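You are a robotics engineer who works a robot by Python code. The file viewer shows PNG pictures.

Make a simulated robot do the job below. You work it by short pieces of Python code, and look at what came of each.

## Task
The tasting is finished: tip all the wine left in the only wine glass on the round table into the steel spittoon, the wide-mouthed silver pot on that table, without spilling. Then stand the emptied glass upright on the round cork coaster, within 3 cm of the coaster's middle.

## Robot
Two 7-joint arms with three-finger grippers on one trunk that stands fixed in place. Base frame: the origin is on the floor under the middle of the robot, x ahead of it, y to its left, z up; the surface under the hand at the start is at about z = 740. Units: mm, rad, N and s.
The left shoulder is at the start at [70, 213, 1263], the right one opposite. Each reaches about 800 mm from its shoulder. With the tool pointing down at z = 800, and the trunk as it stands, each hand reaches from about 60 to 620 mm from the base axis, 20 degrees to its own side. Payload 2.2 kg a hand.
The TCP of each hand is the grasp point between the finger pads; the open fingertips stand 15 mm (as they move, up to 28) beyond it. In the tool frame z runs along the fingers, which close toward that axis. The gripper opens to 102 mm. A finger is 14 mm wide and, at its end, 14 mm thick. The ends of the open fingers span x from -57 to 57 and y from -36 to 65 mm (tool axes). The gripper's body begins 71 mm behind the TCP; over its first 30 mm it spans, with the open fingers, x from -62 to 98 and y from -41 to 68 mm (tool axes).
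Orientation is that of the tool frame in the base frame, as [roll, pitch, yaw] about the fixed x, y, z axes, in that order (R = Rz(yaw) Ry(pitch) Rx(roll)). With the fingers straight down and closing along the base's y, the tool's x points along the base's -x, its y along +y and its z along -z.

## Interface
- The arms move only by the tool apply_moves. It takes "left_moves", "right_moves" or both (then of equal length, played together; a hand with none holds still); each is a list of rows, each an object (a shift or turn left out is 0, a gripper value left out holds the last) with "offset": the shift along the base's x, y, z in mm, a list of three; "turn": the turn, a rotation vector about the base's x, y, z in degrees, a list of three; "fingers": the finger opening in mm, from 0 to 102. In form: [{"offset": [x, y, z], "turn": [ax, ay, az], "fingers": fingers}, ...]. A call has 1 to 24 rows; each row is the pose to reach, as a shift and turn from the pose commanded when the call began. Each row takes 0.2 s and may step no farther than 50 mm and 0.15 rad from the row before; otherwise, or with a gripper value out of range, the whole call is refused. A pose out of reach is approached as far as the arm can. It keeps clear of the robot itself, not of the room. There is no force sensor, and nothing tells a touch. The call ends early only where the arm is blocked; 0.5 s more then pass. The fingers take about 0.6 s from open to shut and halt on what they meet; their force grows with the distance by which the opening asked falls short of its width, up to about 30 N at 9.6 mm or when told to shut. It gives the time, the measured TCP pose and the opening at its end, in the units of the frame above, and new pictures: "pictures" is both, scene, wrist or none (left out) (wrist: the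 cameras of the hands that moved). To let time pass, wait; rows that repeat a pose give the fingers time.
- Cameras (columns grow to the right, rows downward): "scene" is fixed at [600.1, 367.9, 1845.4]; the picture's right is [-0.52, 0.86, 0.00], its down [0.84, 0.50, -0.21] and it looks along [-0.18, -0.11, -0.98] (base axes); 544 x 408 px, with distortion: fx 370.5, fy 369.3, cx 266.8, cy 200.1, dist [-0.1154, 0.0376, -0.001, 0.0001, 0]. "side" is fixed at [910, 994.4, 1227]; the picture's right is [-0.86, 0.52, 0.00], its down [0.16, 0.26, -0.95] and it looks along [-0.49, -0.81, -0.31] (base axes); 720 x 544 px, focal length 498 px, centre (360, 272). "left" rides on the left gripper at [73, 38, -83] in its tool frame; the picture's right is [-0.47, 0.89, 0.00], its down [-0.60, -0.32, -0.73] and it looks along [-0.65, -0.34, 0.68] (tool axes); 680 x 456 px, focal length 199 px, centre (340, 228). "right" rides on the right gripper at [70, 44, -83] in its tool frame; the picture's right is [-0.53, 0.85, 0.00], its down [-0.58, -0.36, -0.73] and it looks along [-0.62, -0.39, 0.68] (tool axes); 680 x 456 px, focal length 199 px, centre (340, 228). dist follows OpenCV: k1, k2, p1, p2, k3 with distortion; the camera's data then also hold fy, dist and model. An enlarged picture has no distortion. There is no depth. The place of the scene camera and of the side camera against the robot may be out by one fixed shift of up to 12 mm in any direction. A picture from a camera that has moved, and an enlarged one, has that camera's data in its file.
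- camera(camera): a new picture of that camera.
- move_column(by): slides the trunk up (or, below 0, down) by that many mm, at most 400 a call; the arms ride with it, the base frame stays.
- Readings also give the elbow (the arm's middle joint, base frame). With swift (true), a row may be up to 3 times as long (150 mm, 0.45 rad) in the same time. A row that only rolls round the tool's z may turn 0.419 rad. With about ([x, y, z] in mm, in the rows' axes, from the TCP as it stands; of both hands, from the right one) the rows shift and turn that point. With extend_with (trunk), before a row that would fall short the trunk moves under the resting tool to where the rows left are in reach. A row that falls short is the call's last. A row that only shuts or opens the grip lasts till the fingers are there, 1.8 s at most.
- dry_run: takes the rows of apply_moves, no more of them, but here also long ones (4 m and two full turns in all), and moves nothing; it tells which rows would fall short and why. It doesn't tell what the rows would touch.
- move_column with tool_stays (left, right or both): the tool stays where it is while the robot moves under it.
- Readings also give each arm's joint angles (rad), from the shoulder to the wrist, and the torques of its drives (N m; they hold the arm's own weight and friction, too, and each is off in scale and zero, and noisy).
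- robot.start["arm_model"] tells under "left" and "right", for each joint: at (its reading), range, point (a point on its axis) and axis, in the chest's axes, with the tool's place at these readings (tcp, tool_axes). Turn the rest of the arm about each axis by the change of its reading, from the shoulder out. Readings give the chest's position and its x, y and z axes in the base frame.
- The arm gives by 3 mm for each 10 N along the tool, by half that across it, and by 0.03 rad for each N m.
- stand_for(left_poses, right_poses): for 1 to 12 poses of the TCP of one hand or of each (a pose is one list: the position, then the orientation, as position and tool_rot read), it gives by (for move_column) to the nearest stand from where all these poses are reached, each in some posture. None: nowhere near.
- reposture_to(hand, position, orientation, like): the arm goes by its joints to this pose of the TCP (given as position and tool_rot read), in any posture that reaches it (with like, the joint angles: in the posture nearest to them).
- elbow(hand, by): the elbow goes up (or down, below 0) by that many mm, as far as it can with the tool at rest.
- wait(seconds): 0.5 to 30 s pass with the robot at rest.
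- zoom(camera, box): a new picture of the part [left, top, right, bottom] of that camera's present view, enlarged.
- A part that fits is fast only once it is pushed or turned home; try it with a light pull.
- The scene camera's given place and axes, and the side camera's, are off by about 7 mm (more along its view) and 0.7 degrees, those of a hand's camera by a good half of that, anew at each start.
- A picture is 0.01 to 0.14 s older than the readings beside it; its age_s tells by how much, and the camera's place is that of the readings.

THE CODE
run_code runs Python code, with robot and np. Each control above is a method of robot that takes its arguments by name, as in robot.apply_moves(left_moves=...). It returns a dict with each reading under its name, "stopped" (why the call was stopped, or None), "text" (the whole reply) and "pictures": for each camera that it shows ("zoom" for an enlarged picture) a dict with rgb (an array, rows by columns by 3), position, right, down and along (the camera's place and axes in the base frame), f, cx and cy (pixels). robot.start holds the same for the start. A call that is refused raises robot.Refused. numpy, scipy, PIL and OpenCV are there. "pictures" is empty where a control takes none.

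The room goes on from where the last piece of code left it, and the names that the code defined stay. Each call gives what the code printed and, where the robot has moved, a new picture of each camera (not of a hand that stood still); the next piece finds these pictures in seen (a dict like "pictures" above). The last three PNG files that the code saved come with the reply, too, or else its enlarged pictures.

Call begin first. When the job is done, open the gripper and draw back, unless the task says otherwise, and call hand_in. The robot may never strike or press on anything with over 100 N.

Request:
begin()

```text
The code runs in /workdir/runs/start0.
t: 0.0
left_position: [329.2, 423.1, 1185.4]
left_tool_rot: [-3.14, 0.001, -3.139]
left_width: 99.8
left_joint angles: [0.36, 1.915, -0.129, 2.011, 1.969, -1.649, 0.374]
left_joint torques: [4.22, 10.81, 7.31, -2.69, 0.1, 0.12, 0.02]
left_elbow: [64.4, 500.1, 1365.6]
right_position: [482.8, 11.5, 1224.2]
right_tool_rot: [3.141, 0.001, 3.141]
right_width: 99.6
right_joint angles: [1.95, 0.141, -1.536, 1.269, -1.234, 1.761, -1.974]
right_joint torques: [18.45, 1.78, 5.45, -1.13, 0.25, 0.07, 0.1]
right_elbow: [352.7, -226.9, 1375.5]
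trunk travel left (down, up): [-800.0, 140.0]
chest position: [-1.2, 0.2, 1262.2]
chest axes: [[1.0, -0.0004, 0.0], [0.0004, 1.0, 0.0], [0.0, 0.0, 1.0]]
at 0 s; pictures: scene, right, left, side
```

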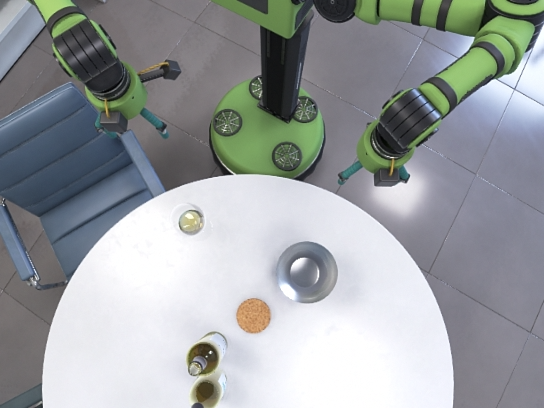

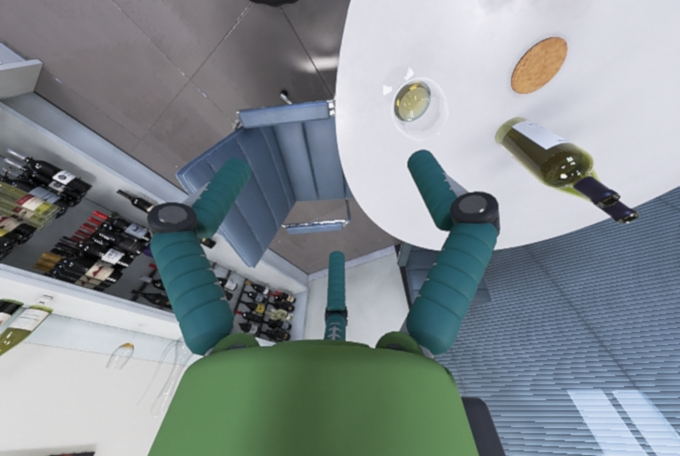

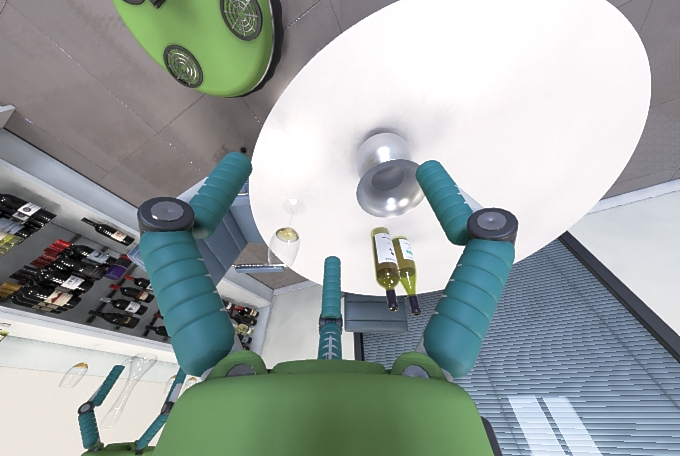

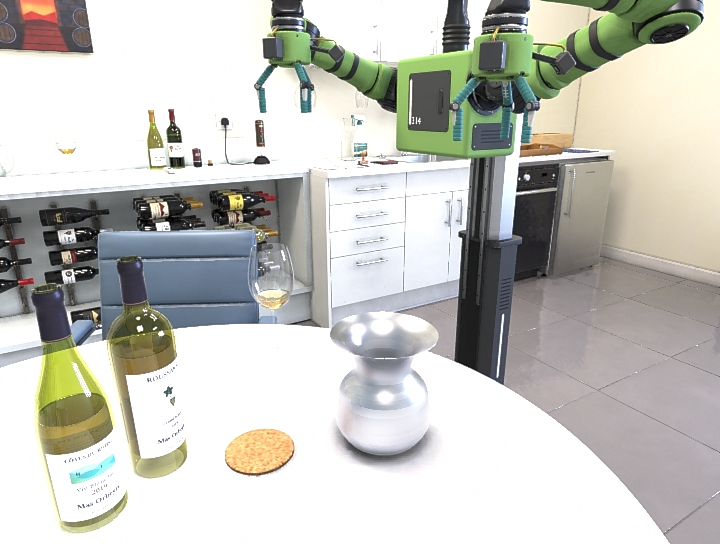

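```python
import numpy as np, json
from PIL import Image
print(robot.start.keys())
for k,v in robot.start['pictures'].items():
    print(k,{a:(b if a!='rgb' else b.shape) for a,b in v.items()})
print(robot.start['arm_model'])
Z={}
Z['side_glass']=robot.zoom(camera='side',box=[215,230,335,350])['pictures']['zoom']
Z['side_pot']=robot.zoom(camera='side',box=[300,295,470,465])['pictures']['zoom']
Z['scene_glass']=robot.zoom(camera='scene',box=[150,180,235,265])['pictures']['zoom']
for k,v in Z.items(): print(k,{a:(b if a!='rgb' else b.shape) for a,b in v.items()})
```

```text
dict_keys(['stopped', 'text', 't', 'left_position', 'left_tool_rot', 'left_width', 'left_joint angles', 'left_joint torques', 'left_elbow', 'right_position', 'right_tool_rot', 'right_width', 'right_joint angles', 'right_joint torques', 'right_elbow', 'trunk travel left (down, up)', 'chest position', 'chest axes', 'pictures', 'arm_model'])
scene {'position': array([ 600.1,  367.9, 1845.4]), 'right': array([-0.5159,  0.8567,  0.    ]), 'down': array([ 0.8374,  0.5043, -0.2111]), 'along': array([-0.1808, -0.1089, -0.9775]), 'f': 370.5, 'cx': 266.8, 'cy': 200.1, 'fy': 369.3, 'dist': array([-1.154e-01,  3.760e-02, -1.000e-03,  1.000e-04,  0.000e+00]), 'model': 'radial', 'age_s': 0.04, 'rgb': (408, 544, 3)}
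right {'position': array([ 413.7,   55.4, 1306. ]), 'right': array([ 5.356e-01,  8.444e-01, -3.000e-04]), 'down': array([ 0.5756, -0.3649,  0.7319]), 'along': array([ 0.6179, -0.3921, -0.6815]), 'f': 198.8, 'cx': 340.0, 'cy': 228.0, 'age_s': 0.03, 'rgb': (456, 680, 3)}
left {'position': array([ 258.1,  460.1, 1267.1]), 'right': array([ 4.644e-01,  8.856e-01, -2.000e-04]), 'down': array([ 0.6035, -0.3163,  0.732 ]), 'along': array([ 0.6483, -0.34  , -0.6813]), 'f': 198.8, 'cx': 340.0, 'cy': 228.0, 'age_s': 0.031, 'rgb': (456, 680, 3)}
side {'position': array([ 910. ,  994.4, 1227. ]), 'right': array([-0.8564,  0.5163,  0.    ]), 'down': array([ 0.1586,  0.2631, -0.9516]), 'along': array([-0.4913, -0.815 , -0.3072]), 'f': 498.5, 'cx': 360.0, 'cy': 272.0, 'age_s': 0.045, 'rgb': (544, 720, 3)}
{'left': {'at': [0.35989, 1.91515, -0.12846, 2.01079, 1.96908, -1.64899, 0.3735], 'range': [[-1.15192, 2.96706], [-0.40143, 2.56563], [-2.56563, 2.56563], [0.03491, 2.51327], [-2.86234, 2.86234], [-2.00713, 2.00713], [-3.00197, 3.00197]], 'point': [[70.0, 146.2, 0.0], [70.0, 213.3, 0.0], [59.2, 298.5, 28.6], [62.0, 498.4, 102.1], [153.6, 491.2, 120.3], [329.4, 422.7, 135.3], [329.5, 422.7, 80.3]], 'axis': [[0.0, -1.0, 0.0], [0.9359, 0.0, 0.3522], [0.1189, -0.9413, -0.3159], [0.2089, 0.3348, -0.9188], [-0.9289, 0.3618, -0.0793], [-0.363, -0.9318, 0.0], [-0.0011, 0.0005, 1.0]], 'slides': [False, False, False, False, False, False, False], 'tcp': [329.7, 422.6, -78.2], 'tool_axes': [[-1.0, -0.002, -0.0011], [-0.002, 1.0, -0.0005], [0.0011, -0.0005, -1.0]]}, 'right': {'at': [1.94971, 0.14102, -1.53641, 1.26885, -1.23412, 1.76104, -1.97397], 'range': [[-1.15192, 2.96706], [-0.40143, 2.56563], [-2.56563, 2.56563], [0.03491, 2.51327], [-2.86234, 2.86234], [-2.00713, 2.00713], [-3.00197, 3.00197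]], 'point': [[70.0, -146.2, 0.0], [70.0, -213.3, 0.0], [153.2, -226.0, 33.1], [350.8, -227.2, 112.9], [409.4, -159.1, 139.0], [482.5, 11.9, 174.8], [482.5, 11.8, 119.8]], 'axis': [[0.0, -1.0, 0.0], [0.3699, 0.0, -0.9291], [0.9199, -0.1405, 0.3663], [-0.3742, -0.034, 0.9267], [0.386, 0.9029, 0.189], [-0.9195, 0.3932, -0.0004], [0.0003, -0.0003, -1.0]], 'slides': [False, False, False, False, False, False, False], 'tcp': [482.6, 11.8, -38.7], 'tool_axes': [[-1.0, 0.0009, -0.0003], [0.0009, 1.0, -0.0003], [0.0003, -0.0003, -1.0]]}}
side_glass {'position': array([ 910. ,  994.4, 1227. ]), 'right': array([-0.8564,  0.5163,  0.    ]), 'down': array([ 0.1586,  0.2631, -0.9516]), 'along': array([-0.4913, -0.815 , -0.3072]), 'f': 2259.9, 'cx': 745.3, 'cy': 190.4, 'age_s': 0.045, 'rgb': (544, 720, 3)}
side_pot {'position': array([ 910. ,  994.4, 1227. ]), 'right': array([-0.8564,  0.5163,  0.    ]), 'down': array([ 0.1586,  0.2631, -0.9516]), 'along': array([-0.4913, -0.815 , -0.3072]), 'f': 1595.2, 'cx': 280.0, 'cy': -73.6, 'age_s': 0.045, 'rgb': (544, 720, 3)}
scene_glass {'position': array([ 600.1,  367.9, 1845.4]), 'right': array([-0.5159,  0.8567,  0.    ]), 'down': array([ 0.8374,  0.5043, -0.2111]), 'along': array([-0.1808, -0.1089, -0.9775]), 'f': 1754.1, 'cx': 628.0, 'cy': 96.4, 'age_s': 0.04, 'rgb': (410, 544, 3)}
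at 0 s; pictures: 002_zoom.png, 003_zoom.png, 004_zoom.png
```

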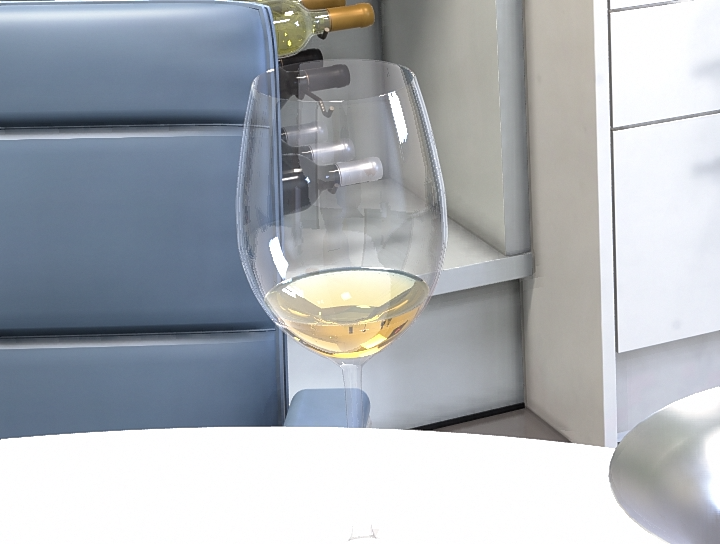

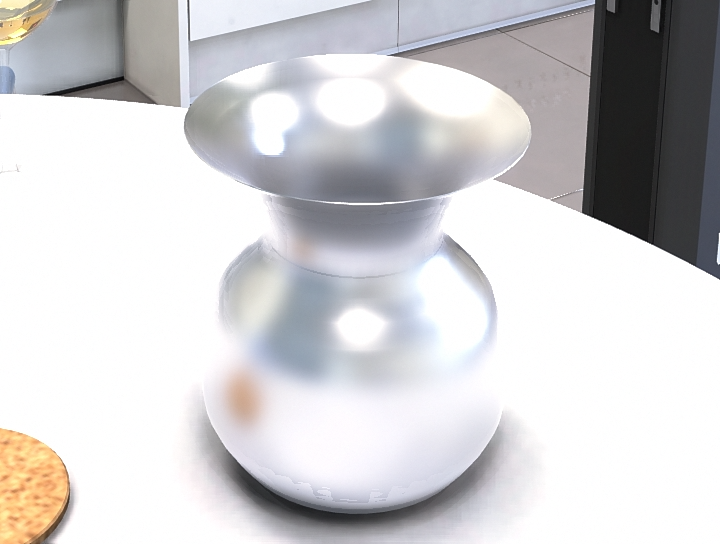

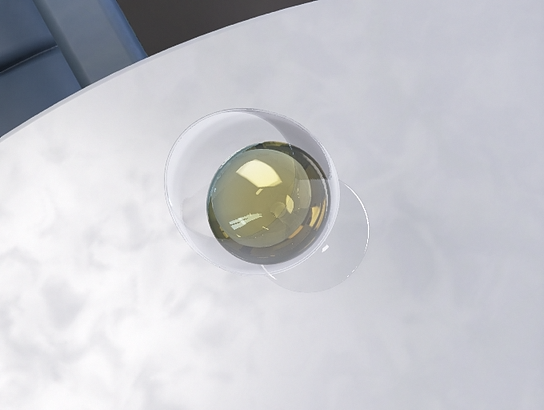

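```python
Z['scene_pot']=robot.zoom(camera='scene',box=[225,230,350,340])['pictures']['zoom']
Z['right_glass']=robot.zoom(camera='right',box=[370,50,470,150])['pictures']['zoom']
Z['left_glass']=robot.zoom(camera='left',box=[240,180,340,280])['pictures']['zoom']
for k,v in Z.items(): print(k,{a:(b if a!='rgb' else b.shape) for a,b in v.items()})
```

```text
side_glass {'position': array([ 910. ,  994.4, 1227. ]), 'right': array([-0.8564,  0.5163,  0.    ]), 'down': array([ 0.1586,  0.2631, -0.9516]), 'along': array([-0.4913, -0.815 , -0.3072]), 'f': 2259.9, 'cx': 745.3, 'cy': 190.4, 'age_s': 0.045, 'rgb': (544, 720, 3)}
side_pot {'position': array([ 910. ,  994.4, 1227. ]), 'right': array([-0.8564,  0.5163,  0.    ]), 'down': array([ 0.1586,  0.2631, -0.9516]), 'along': array([-0.4913, -0.815 , -0.3072]), 'f': 1595.2, 'cx': 280.0, 'cy': -73.6, 'age_s': 0.045, 'rgb': (544, 720, 3)}
scene_glass {'position': array([ 600.1,  367.9, 1845.4]), 'right': array([-0.5159,  0.8567,  0.    ]), 'down': array([ 0.8374,  0.5043, -0.2111]), 'along': array([-0.1808, -0.1089, -0.9775]), 'f': 1754.1, 'cx': 628.0, 'cy': 96.4, 'age_s': 0.04, 'rgb': (410, 544, 3)}
scene_pot {'position': array([ 600.1,  367.9, 1845.4]), 'right': array([-0.5159,  0.8567,  0.    ]), 'down': array([ 0.8374,  0.5043, -0.2111]), 'along': array([-0.1808, -0.1089, -0.9775]), 'f': 1335.9, 'cx': 195.3, 'cy': -108.4, 'age_s': 0.04, 'rgb': (410, 544, 3)}
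right_glass {'position': array([ 413.7,   55.4, 1306. ]), 'right': array([ 5.356e-01,  8.444e-01, -3.000e-04]), 'down': array([ 0.5756, -0.3649,  0.7319]), 'along': array([ 0.6179, -0.3921, -0.6815]), 'f': 906.4, 'cx': -24.8, 'cy': 811.7, 'age_s': 0.03, 'rgb': (456, 680, 3)}
left_glass {'position': array([ 258.1,  460.1, 1267.1]), 'right': array([ 4.644e-01,  8.856e-01, -2.000e-04]), 'down': array([ 0.6035, -0.3163,  0.732 ]), 'along': array([ 0.6483, -0.34  , -0.6813]), 'f': 906.4, 'cx': 568.0, 'cy': 218.9, 'age_s': 0.031, 'rgb': (456, 680, 3)}
at 0 s; pictures: 005_zoom.png, 006_zoom.png, 007_zoom.png
```

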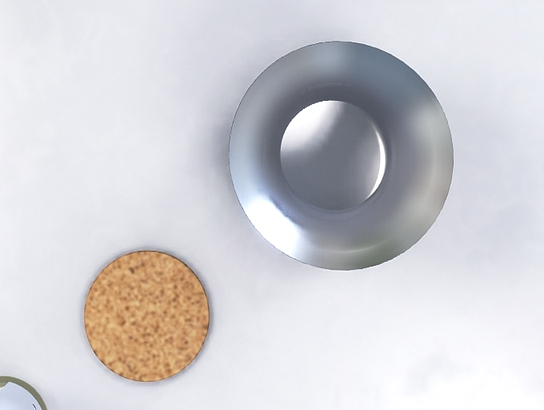

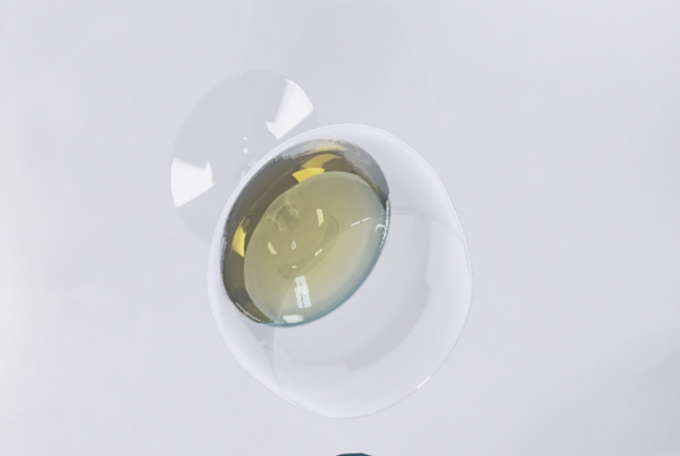

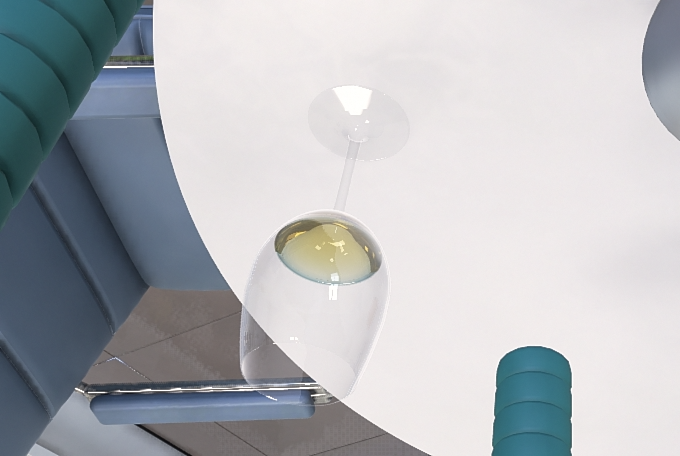

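```python
from scipy.spatial.transform import Rotation as Rot
from scipy.optimize import least_squares
import cv2
def ray(p,u,v):
    if 'dist' in p and np.any(p['dist']):
        K=np.array([[p['f'],0,p['cx']],[0,p['fy'],p['cy']],[0,0,1]])
        x,y=cv2.undistortPoints(np.array([[[u,v]]],float),K,np.array(p['dist'])).ravel()
    else:
        x=(u-p['cx'])/p['f']; y=(v-p['cy'])/p['f']
    d=p['along']+x*p['right']+y*p['down']
    return np.array(p['position'],float), d/np.linalg.norm(d)
def onz(p,u,v,z):
    o,d=ray(p,u,v); return o+d*(z-o[2])/d[2]
def proj(p,X):
    X=np.atleast_2d(X)-p['position']
    x=X@p['right']/(X@p['along']); y=X@p['down']/(X@p['along'])
    if 'dist' in p and np.any(p['dist']):
        k1,k2,p1,p2,k3=p['dist']; r2=x*x+y*y; s=1+k1*r2+k2*r2**2+k3*r2**3
        x,y=x*s+2*p1*x*y+p2*(r2+2*x*x), y*s+p1*(r2+2*y*y)+2*p2*x*y
    return np.c_[x*p['f']+p['cx'], y*p.get('fy',p['f'])+p['cy']]
def tri(obs):
    A=np.zeros((3,3));b=np.zeros(3);R=[ray(*o) for o in obs]
    for o,d in R:
        M=np.eye(3)-np.outer(d,d);A+=M;b+=M@o
    X=np.linalg.solve(A,b)
    return X.round(1),[round(float(np.linalg.norm(np.cross(X-o,d))),1) for o,d in R]
print('foot',tri([(Z['scene_glass'],314,236),(Z['right_glass'],243,156),(Z['left_glass'],359,122)]))
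print('wine',tri([(Z['scene_glass'],260,196),(Z['right_glass'],314,248),(Z['left_glass'],329,256),(Z['side_glass'],347,296)]))
print('rim',tri([(Z['side_glass'],333,80),(Z['left_glass'],296,372),(Z['right_glass'],370,315)]))
S=robot.start['pictures']
print('coaster',tri([(Z['scene_pot'],147,316),(S['side'],260,451),(S['right'],540,65)]))
print('pot rim',tri([(Z['scene_pot'],341,155),(Z['side_pot'],358,126),(S['left'],390,188)]))
for z in (740,):
    print(onz(Z['scene_pot'],147,316,z),onz(S['side'],260,451,z),onz(S['right'],540,65,z))
    print(onz(Z['scene_glass'],314,236,z),onz(Z['right_glass'],243,156,z),onz(Z['left_glass'],359,122,z))
print('bottle1 top',tri([(S['side'],129,259),(S['right'],612,198),(S['left'],394,308)]))
print('bottle2 top',tri([(S['side'],46,289),(S['right'],632,216),(S['left'],416,312)]))
```

```text
foot (array([578.2, 116.6, 752.2]), [7.2, 5.6, 3.0])
wine (array([581.3, 113.6, 882.2]), [5.7, 4.2, 1.8, 1.8])
rim (array([579.9, 110.2, 974.3]), [2.8, 2.5, 2.0])
coaster (array([712.7, 386.8, 746.5]), [4.2, 3.7, 1.0])
pot rim (array([533.7, 440.7, 914.5]), [4.0, 0.8, 3.7])
[710.03519007 389.42033009 740.        ] [712.95163669 375.9121258  740.        ] [716.05537217 389.45659948 740.        ]
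[575.85890989 120.95835926 740.        ] [581.83334237 112.11649651 740.        ] [588.9297086  105.88945314 740.        ]
bottle1 top (array([ 843.8,  329.4, 1044.4]), [7.0, 7.0, 0.2])
bottle2 top (array([ 933.7,  378.6, 1036.5]), [7.7, 7.2, 3.4])
at 0 s; pictures: none, as the robot has not moved
```

```python
pts=[(44,380),(50,325),(75,272),(120,222),(165,193),(230,176),(290,180),(340,197),(400,243),(435,300),(453,380)]
E=np.array([onz(S['scene'],u,v,745) for u,v in pts])
r=least_squares(lambda c:np.hypot(E[:,0]-c[0],E[:,1]-c[1])-c[2],[900,400,500]);print('table',r.x,r.fun.round(1))
print('chair back top corner',tri([(S['side'],255,232),(S['scene'],70,83),(S['right'],178,175)]))
print('arm rest',tri([(S['scene'],122,132),(S['right'],240,115)]), tri([(S['scene'],160,190),(S['right'],333,105)]))
AM=robot.start['arm_model']
def fk(hand,q,chest=(0,0,1262.2),allp=False):
    m=AM[hand];R=np.eye(3);t=np.zeros(3);P=[]
    for i in range(7):
        a=np.array(m['axis'][i]);a=a/np.linalg.norm(a);p=np.array(m['point'][i])
        P.append(R@p+t+chest)
        Ri=Rot.from_rotvec(a*(q[i]-m['at'][i])).as_matrix()
        t=t+R@(p-Ri@p);R=R@Ri
    pos=R@np.array(m['tcp'])+t+chest; Rt=R@np.array(m['tool_axes']).T
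    return (pos,Rt,np.array(P)) if allp else (pos,Rt)
def Rh(head,roll=0,pitch=0):
    # tool z horizontal at heading, tool x up; roll>0 tips the top to the left
    R0=np.array([[0,0,1],[0,-1,0],[1,0,0]],float)
    return Rot.from_euler('z',head,degrees=True).as_matrix()@Rot.from_euler('y',pitch,degrees=True).as_matrix()@Rot.from_euler('x',-roll,degrees=True).as_matrix()@R0
def ik(hand,pos,R,q0,cz,w=1.0):
    lo,hi=np.array(AM[hand]['range']).T
    def f(q):
        p,Rt=fk(hand,q,(0,0,cz))
        return np.r_[p-pos,300*Rot.from_matrix(Rt@R.T).as_rotvec(),w*(q-q0)]
    r=least_squares(f,np.clip(q0,lo+.06,hi-.06),bounds=(lo+.05,hi-.05))
    return r.x,np.linalg.norm(r.fun[:6])
rng=np.random.default_rng(0)
lo,hi=np.array(AM['left']['range']).T
np.set_printoptions(suppress=True,linewidth=160)
for cz in (1110,):
  for k in range(25):
    q,e=ik('left',np.array([580,113,822.]),Rh(-10),rng.uniform(lo,hi),cz,0.3)
    if e<2: print(cz,q.round(2),fk('left',q,(0,0,cz),True)[2][3].round())
```

```text
table [868.70960201 461.92645785 595.85381101] [-4.3  5.2  1.5 -2.   0.2 -0.7 -1.9  0.8  2.4 -1.  -0.1]
chair back top corner (array([ 423. , -425.6,  880.5]), [0.7, 5.6, 5.0])
arm rest (array([ 428.1, -328.7,  631.6]), [8.5, 8.5]) (array([536.2, -45.2, 752.9]), [6.2, 6.2])
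1110 [ 1.45  0.38 -2.52  1.73 -0.51 -1.5  -0.64] [ 352.  308. 1052.]
1110 [-0.02 -0.06 -0.15  1.73  0.13 -0.15  2.95] [ 93. 192. 809.]
1110 [-0.02 -0.09 -0.12  1.73 -2.81  0.16 -0.42] [ 92. 183. 809.]
1110 [-0.02 -0.35  0.12  1.73 -2.15  0.35 -1.32] [ 92. 113. 825.]
1110 [ 0.06  0.22 -0.43  1.73 -0.93 -0.3  -2.  ] [115. 267. 815.]
1110 [-0.    0.02 -0.23  1.73  2.81  0.16  0.35] [ 97. 213. 808.]
1110 [ 0.78  0.67 -1.54  1.73 -0.92 -1.03 -1.18] [250. 378. 931.]
1110 [-0.02 -0.09 -0.12  1.73 -2.81  0.16 -0.42] [ 92. 183. 809.]
1110 [-0.02 -0.35  0.12  1.73  0.99 -0.35  1.82] [ 92. 113. 825.]
1110 [ 0.05  0.17 -0.38  1.73 -0.87 -0.26 -2.11] [110. 255. 813.]
1110 [ 1.03  0.64 -1.87  1.73  2.32  1.19  2.11] [286. 373. 970.]
1110 [ 0.04  0.16 -0.37  1.73  2.3   0.25  0.99] [109. 251. 812.]
1110 [-0.    0.03 -0.23  1.73 -0.36 -0.16 -2.76] [ 98. 215. 808.]
1110 [-0.02 -0.06 -0.15  1.73  0.13 -0.15  2.95] [ 93. 192. 809.]
at 0 s; pictures: none, as the robot has not moved
```

```python
Z['side_grip']=robot.zoom(camera='side',box=[420,0,620,150])['pictures']['zoom']
Z['side_gripR']=robot.zoom(camera='side',box=[220,0,380,120])['pictures']['zoom']
Z['side_foot']=robot.zoom(camera='side',box=[215,280,335,370])['pictures']['zoom']
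```

```text
at 0 s; pictures: 008_zoom.png, 009_zoom.png, 010_zoom.png
```

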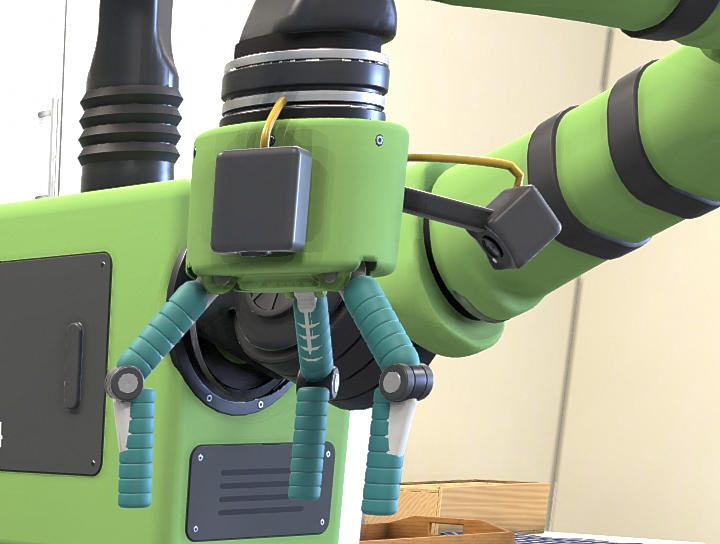

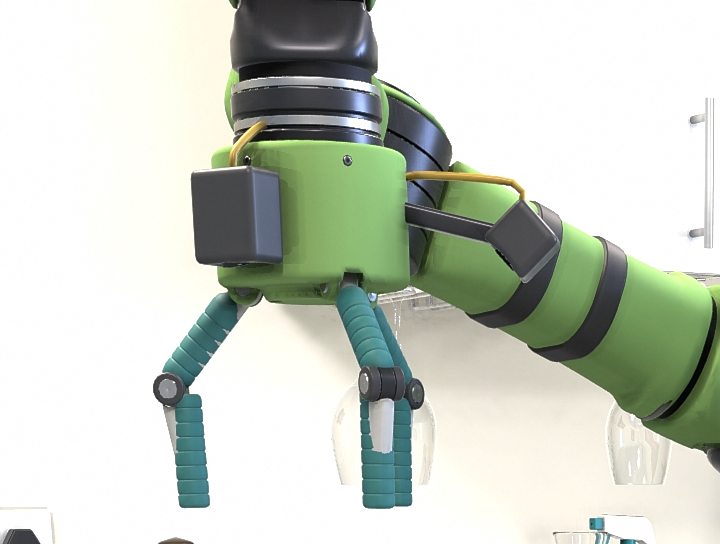

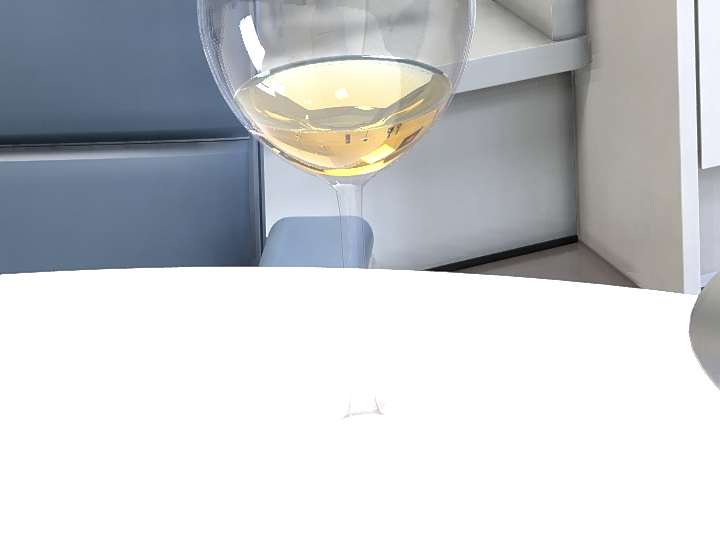

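```python
def rpy(R): return Rot.from_matrix(R).as_euler('xyz').tolist()
def RM(r): return Rot.from_euler('xyz',r).as_matrix()
cz=1040
q=np.array([0.9,0.7,-1.6,1.9,-0.9,-1.1,-1.2])
for name,p,R in [('high',[480,113,960],Rh(0)),('pre',[480,113,822],Rh(0)),('grasp',[580,113,822],Rh(0)),('lift',[580,113,950],Rh(0)),('mid',[640,250,980],Rh(45)),('p60',[633,342,950],Rh(45,60)),('p120',[620,355,1050],Rh(45,122)),('above',[713,387,960],Rh(48)),('place',[713,387,828],Rh(48)),('back',[650,317,828],Rh(48))]:
    q,e=ik('left',np.array(p,float),R,q,cz,1.0)
    P=fk('left',q,(0,0,cz),True)[2]
    print(name,round(e,1),q.round(2),P[3].round(),P[5].round())
print(rpy(Rh(0)))
print(robot.dry_run(right_moves=[{"offset":[-20,-200,50],"turn":[0,0,80]}])['text'])
```

```text
high 12.5 [ 0.9   0.66 -1.3   2.46 -0.5  -1.66 -1.86] [275. 377. 888.] [276. 105. 954.]
pre 0.0 [ 0.69  0.71 -1.53  2.22 -0.85 -1.5  -1.55] [229. 389. 851.] [266. 113. 822.]
grasp 0.0 [ 0.83  0.64 -1.44  1.91 -0.69 -1.27 -1.47] [264. 369. 867.] [366. 113. 822.]
lift 0.0 [ 1.05  0.68 -1.31  2.16 -0.36 -1.4  -1.72] [292. 381. 920.] [367. 113. 950.]
mid 0.0 [ 1.17  0.47 -1.21  1.64 -0.4  -1.85 -1.76] [332. 327. 939.] [489.  99. 980.]
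p60 0.0 [ 0.88  0.63 -0.89  1.72 -0.53 -1.61 -0.79] [279. 374. 891.] [482. 191. 950.]
p120 0.0 [ 0.87  0.5  -0.52  1.83 -0.57 -1.57 -0.14] [294. 345. 884.] [ 469.  204. 1050.]
above 0.0 [ 1.14  0.56 -1.07  1.23 -0.41 -1.39 -1.69] [320. 352. 940.] [570. 228. 960.]
place 0.0 [ 0.99  0.44 -1.16  0.94 -0.56 -1.28 -1.37] [314. 319. 895.] [570. 228. 828.]
back 0.0 [ 0.88  0.49 -1.17  1.35 -0.59 -1.6  -1.47] [292. 332. 872.] [507. 158. 828.]
solution.py:74: UserWarning: Gimbal lock detected. Setting third angle to zero since it is not possible to uniquely determine all angles.
[3.141592653589793, -1.5707963267948966, 0.0]
right hand would fall short: row 1 (row 1: joint 6, 7 at its end (1 is at the shoulder); short by 62.0 mm and 0.419 rad; another posture of the arm reaches the last pose; with extend_with the robot looks for a place from which the rows are in reach)
at 0 s; pictures: scene, side
```

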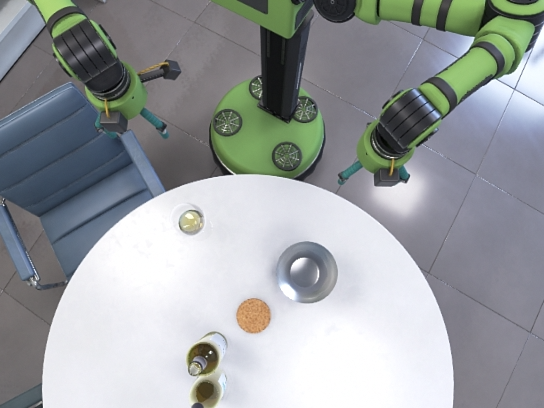

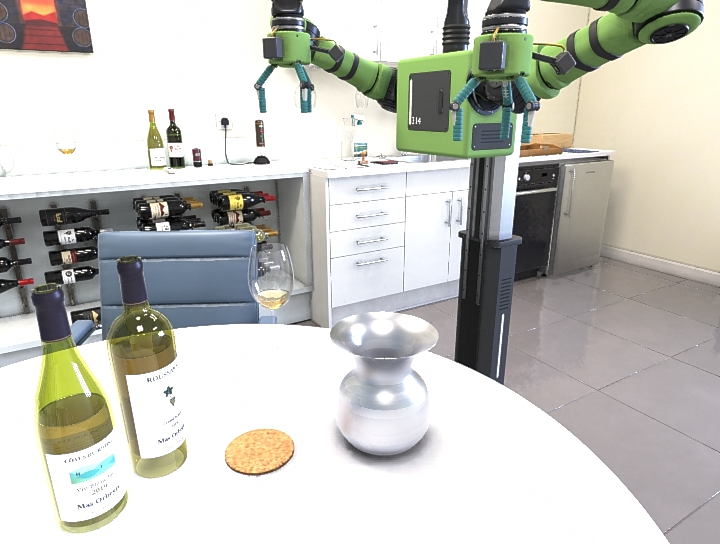

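```python
import warnings; warnings.filterwarnings('ignore')
for off,t in [([20,-170,0],0),([20,-170,0],30),([30,-150,0],50),([50,-150,0],55)]:
    print(off,t,robot.dry_run(right_moves=[{"offset":off,"turn":[0,0,t]}])['text'])
```

```text
[20, -170, 0] 0 every row is in reach
[20, -170, 0] 30 every row is in reach
[30, -150, 0] 50 right hand would fall short: row 1 (row 1: joint 6, 7 at its end (1 is at the shoulder); short by 6.0 mm and 0.035 rad; another posture of the arm reaches the last pose; with extend_with the robot looks for a place from which the rows are in reach)
[50, -150, 0] 55 right hand would fall short: row 1 (row 1: joint 6, 7 at its end (1 is at the shoulder); short by 24.0 mm and 0.14 rad; another posture of the arm reaches the last pose; with extend_with the robot looks for a place from which the rows are in reach)
at 0 s; pictures: scene, side
```

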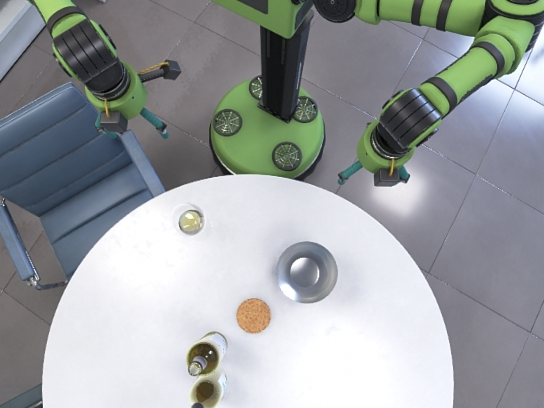

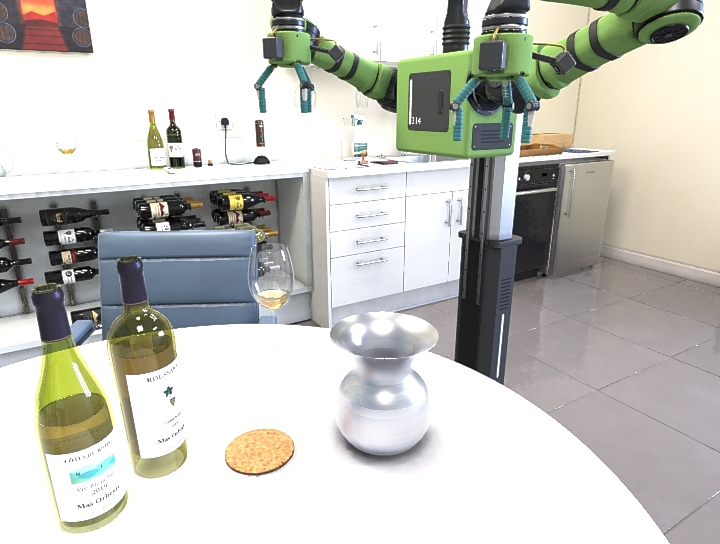

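```python
def brief(r,h='left'):
    print('t',r['t'],'stopped',r['stopped'],'pos',r[h+'_position'],'w',r[h+'_width'],'q',np.round(r[h+'_joint angles'],2),'elb',r[h+'_elbow'],'chest',r.get('chest position'))
    R=RM(r[h+'_tool_rot']);print('   x',R[:,0].round(3),'z',R[:,2].round(3),'tq',r[h+'_joint torques'])
rows=[{"offset":(np.array([20,-170,0])*s).tolist(),"turn":[0,0,30*s]} for s in np.linspace(0,1,9)[1:]]
r=robot.apply_moves(right_moves=rows);brief(r,'right')
q,e=ik('left',np.array([570,260,1230.]),Rh(0),np.array([0.9,0.9,-1.3,2.0,-0.5,-1.3,-1.6]),1262);print(q.round(2),e,fk('left',q,(0,0,1262),True)[2][3])
r=robot.reposture_to(hand='left',position=[570,260,1230],orientation=rpy(Rh(0)),like=q.tolist());print(r['text']);brief(r)
```

```text
t 2.3 stopped None pos [502.2, -157.6, 1224.1] w 99.6 q [ 1.89  0.58 -1.48  1.47 -1.32  1.86 -2.73] elb [322.5, -352.5, 1350.3] chest [-1.2, 0.5, 1262.2]
   x [-0.865 -0.503 -0.003] z [ 0.004 -0.001 -1.   ] tq [18.61, -0.49, 5.6, -0.77, 0.19, 0.18, 0.1]
[ 1.09  1.21 -1.16  2.29 -0.1  -1.05 -1.66] 0.005057203693714187 [ 192.23503361  485.87295272 1211.66834618]
t: 5.7
left_position: [569.7, 260.0, 1229.8]
left_tool_rot: [2.071, -1.57, 1.075]
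left_width: 99.8
left_joint angles: [1.044, 1.197, -1.112, 2.292, -0.108, -1.047, -1.677]
left_joint torques: [8.97, 4.82, 8.41, 0.44, -1.24, 0.37, 0.09]
left_elbow: [192.5, 485.4, 1208.7]
right_position: [503.7, -158.3, 1223.2]
right_tool_rot: [-3.138, 0.002, -2.619]
right_width: 99.6
right_joint angles: [1.902, 0.583, -1.496, 1.473, -1.316, 1.85, -2.73]
right_joint torques: [18.0, -0.04, 5.87, -0.74, 0.28, 0.13, 0.08]
right_elbow: [321.1, -356.2, 1356.4]
trunk travel left (down, up): [-800.0, 140.0]
chest position: [0.3, -0.1, 1265.9]
chest axes: [[1.0, 0.0, -0.0001], [0.0, 1.0, 0.0], [0.0001, 0.0, 1.0]]
t 5.7 stopped None pos [569.7, 260.0, 1229.8] w 99.8 q [ 1.04  1.2  -1.11  2.29 -0.11 -1.05 -1.68] elb [192.5, 485.4, 1208.7] chest [0.3, -0.1, 1265.9]
   x [0.    0.001 1.   ] z [ 1.     0.004 -0.   ] tq [8.97, 4.82, 8.41, 0.44, -1.24, 0.37, 0.09]
at 6 s; pictures: scene, right, left, side
```

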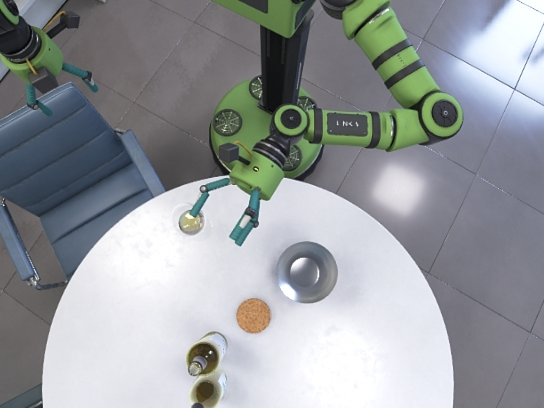

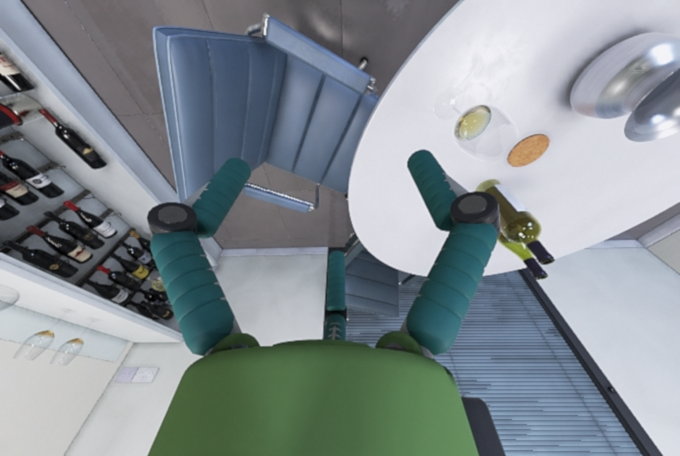

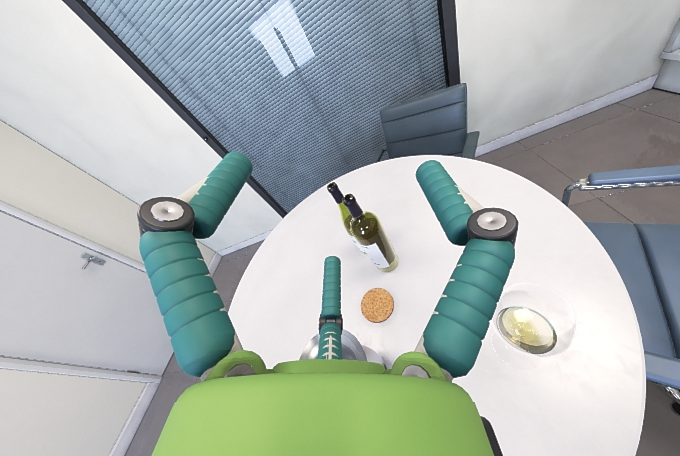

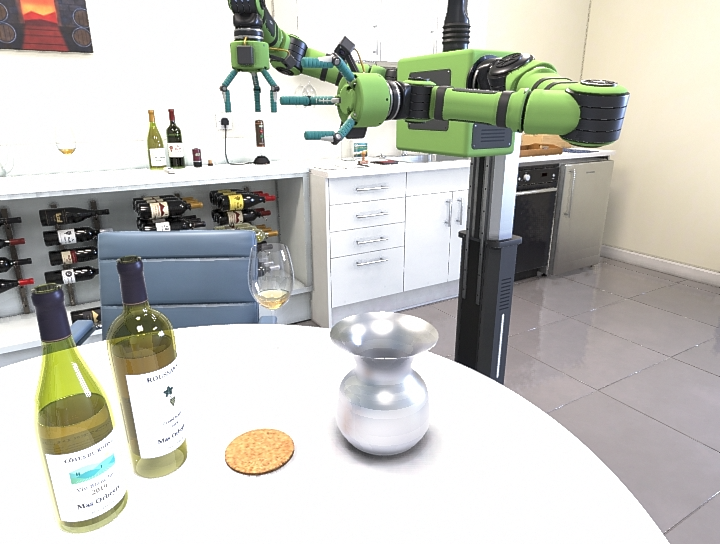

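```python
A1={k:v for k,v in seen.items()}
Z['l2_glass']=robot.zoom(camera='left',box=[470,265,620,385])['pictures']['zoom']
Z['l2_coaster']=robot.zoom(camera='left',box=[330,270,430,340])['pictures']['zoom']
Z['r2_all']=robot.zoom(camera='right',box=[420,70,580,180])['pictures']['zoom']
```

```text
at 6 s; pictures: 021_zoom.png, 022_zoom.png, 023_zoom.png
```

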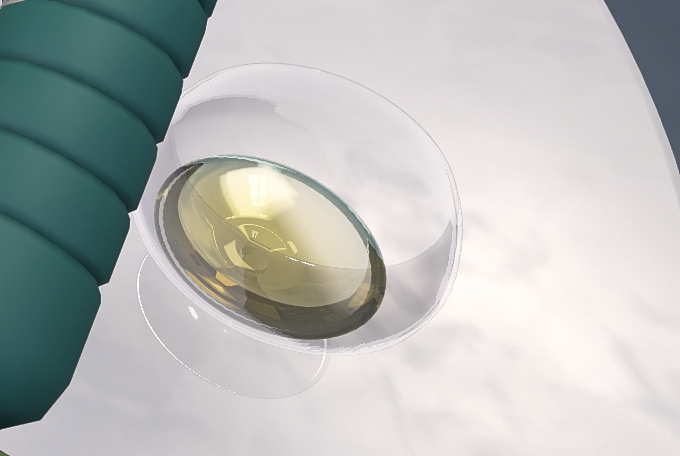

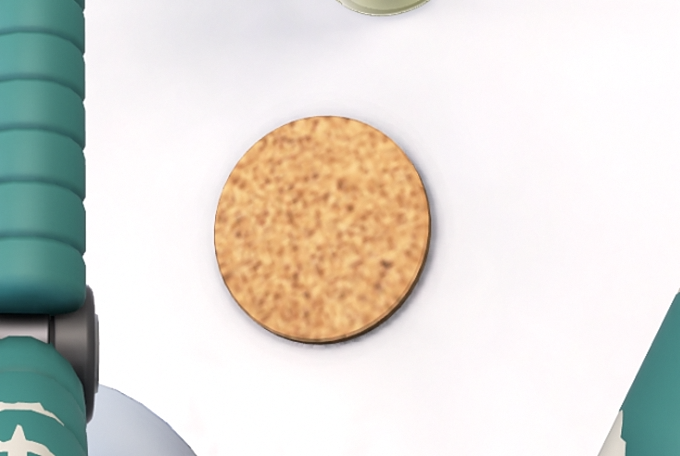

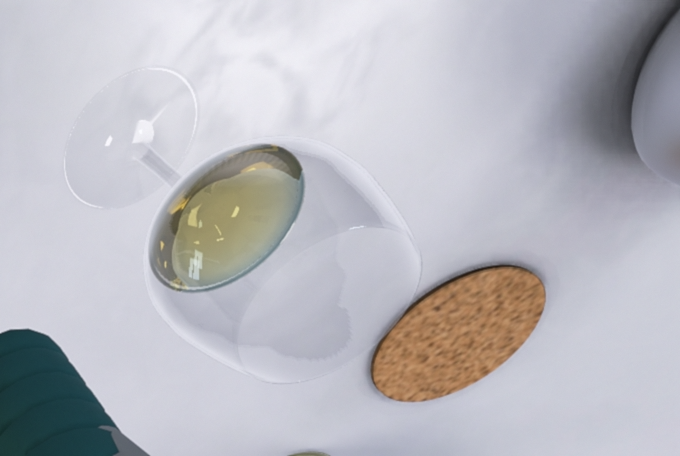

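```python
r=robot.apply_moves(left_moves=[{"fingers":15}]*4,pictures='both');brief(r)
C15=r
Z['c15_left']=robot.zoom(camera='left',box=[240,90,440,300])['pictures']['zoom']
Z['c15_side']=robot.zoom(camera='side',box=[265,50,405,155])['pictures']['zoom']
Z['c15_scene']=robot.zoom(camera='scene',box=[180,140,300,250])['pictures']['zoom']
```

```text
t 7.2 stopped None pos [569.7, 260.4, 1229.8] w 12.8 q [ 1.04  1.2  -1.11  2.29 -0.11 -1.04 -1.68] elb [192.5, 485.4, 1208.7] chest [0.2, -0.1, 1265.9]
   x [0.    0.002 1.   ] z [ 1.     0.001 -0.   ] tq [9.53, 4.02, 8.36, 0.79, -1.17, 0.28, 0.04]
at 7 s; pictures: scene, left, side, 025_zoom.png, 026_zoom.png, 027_zoom.png
```

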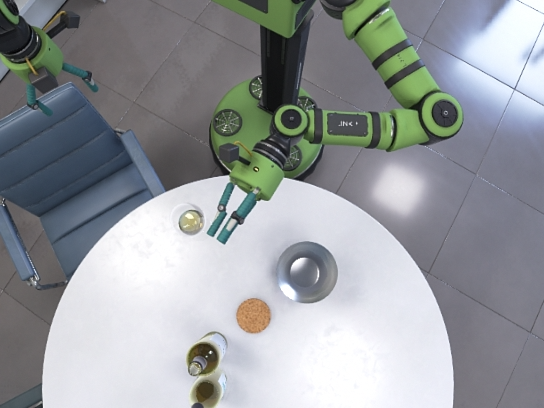

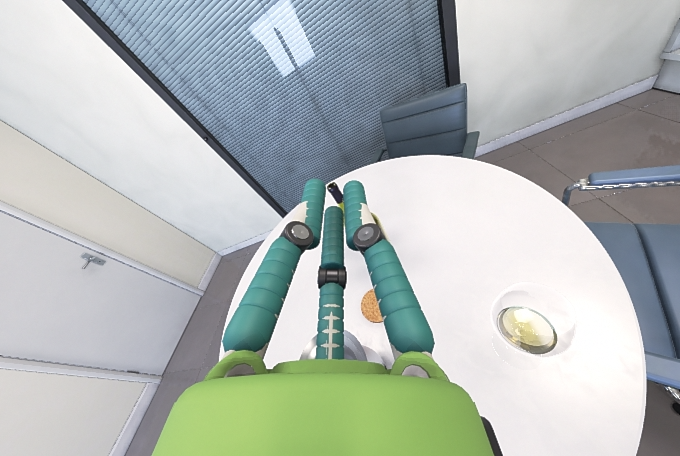

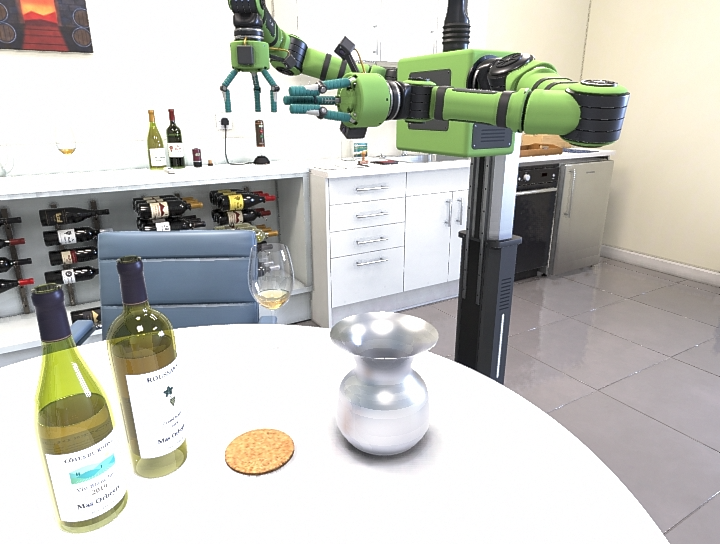

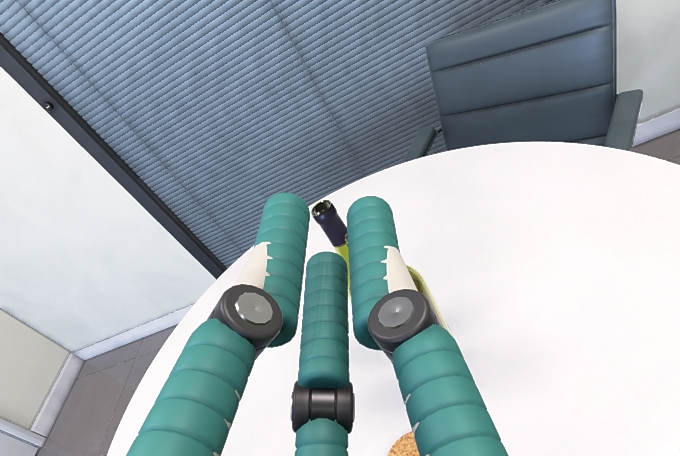

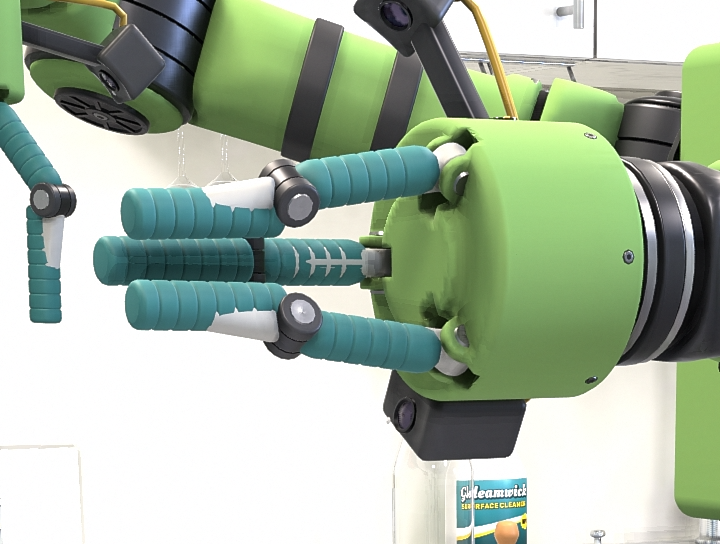

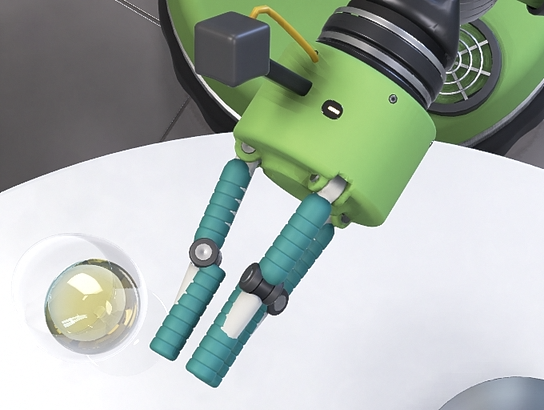

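```python
r=robot.apply_moves(left_moves=[{"fingers":44}]*3);brief(r)
r=robot.move_column(by=-220);brief(r);brief(r,'right')
```

```text
t 8.2 stopped None pos [569.7, 260.3, 1229.8] w 41.8 q [ 1.04  1.2  -1.11  2.29 -0.11 -1.04 -1.68] elb [192.5, 485.4, 1208.7] chest [0.2, -0.1, 1265.9]
   x [0.    0.004 1.   ] z [ 1.     0.002 -0.   ] tq [9.49, 4.36, 8.37, 0.75, -1.16, 0.3, 0.03]
t 11.7 stopped None pos [570.8, 260.0, 1010.3] w 41.8 q [ 1.07  1.2  -1.13  2.29 -0.11 -1.05 -1.67] elb [189.8, 486.3, 993.8] chest [1.4, 0.2, 1043.7]
   x [-0.    -0.001  1.   ] z [1.    0.002 0.   ] tq [9.01, 3.74, 8.2, 0.5, -1.23, 0.29, 0.09]
t 11.7 stopped None pos [503.2, -159.2, 1004.5] w 99.6 q [ 1.91  0.58 -1.5   1.47 -1.31  1.85 -2.73] elb [322.4, -355.6, 1136.0] chest [1.4, 0.2, 1043.7]
   x [-0.867 -0.499 -0.002] z [ 0.004 -0.002 -1.   ] tq [17.62, 0.02, 5.66, -0.64, 0.21, 0.05, 0.1]
at 12 s; pictures: scene, right, left, side
```

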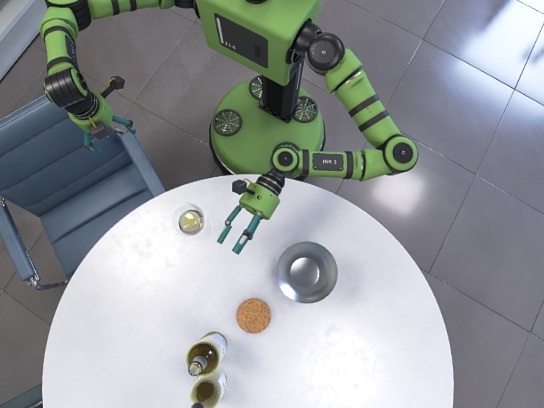

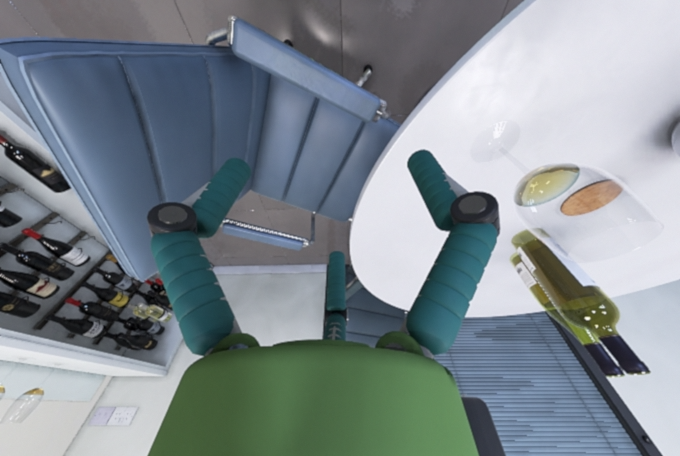

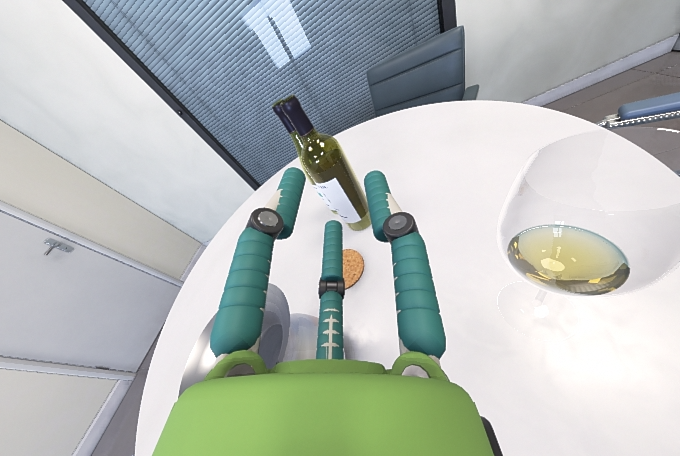

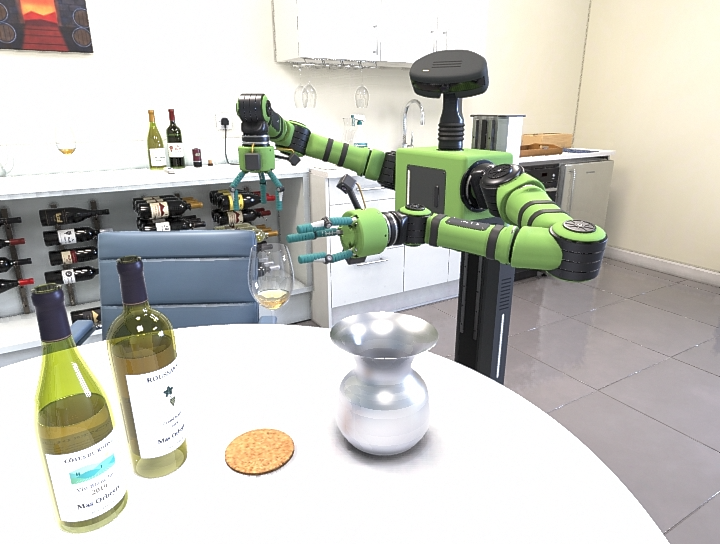

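```python
A2={k:v for k,v in seen.items()}
CMD={'p':np.array(r['left_position']),'R':RM(r['left_tool_rot'])}
def mkrows(wps,fingers=None):
    rows=[]
    for p,R in wps:
        d={"offset":(np.array(p)-CMD['p']).tolist(),"turn":np.degrees(Rot.from_matrix(R@CMD['R'].T).as_rotvec()).tolist()}
        if fingers is not None:d['fingers']=fingers
        rows.append(d)
    return rows
def line(p0,R0,p1,R1,n,ease=True):
    rv=Rot.from_matrix(R1@R0.T).as_rotvec();out=[]
    for s in np.linspace(0,1,n+1)[1:]:
        if ease:s=0.5-0.5*np.cos(np.pi*s)
        out.append((np.array(p0)+(np.array(p1)-p0)*s,Rot.from_rotvec(rv*s).as_matrix()@R0))
    return out
def play(wps,fingers=None,pictures='none',dry=False):
    rows=mkrows(wps,fingers)
    if dry:
        t=robot.dry_run(left_moves=rows)['text'];print(t);return t
    r=robot.apply_moves(left_moves=rows,pictures=pictures)
    if r['stopped'] is None: CMD['p']=np.array(wps[-1][0],float);CMD['R']=wps[-1][1]
    else: print('STOPPED',r['text'])
    brief(r);return r
def goto(p,R=None,n=8,**k):
    if R is None:R=CMD['R']
    return play(line(CMD['p'],CMD['R'],np.array(p,float),R,n),**k)
w=line(CMD['p'],CMD['R'],[530,240,890],Rh(0),8)+line(np.array([530,240,890.]),Rh(0),[480,200,860],Rh(0),5)
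t=play(w,dry=True)
if 'every row' in t: r=play(w)
```

```text
every row is in reach
t 14.8 stopped None pos [479.5, 199.6, 860.3] w 41.8 q [ 0.61  1.04 -1.34  2.38 -0.79 -1.31 -1.48] elb [177.0, 460.9, 904.4] chest [1.3, 0.2, 1043.7]
   x [-0.     0.001  1.   ] z [1.    0.002 0.   ] tq [6.55, 4.66, 6.17, 3.47, -1.41, -0.11, 0.01]
at 15 s; pictures: scene, left, side
```

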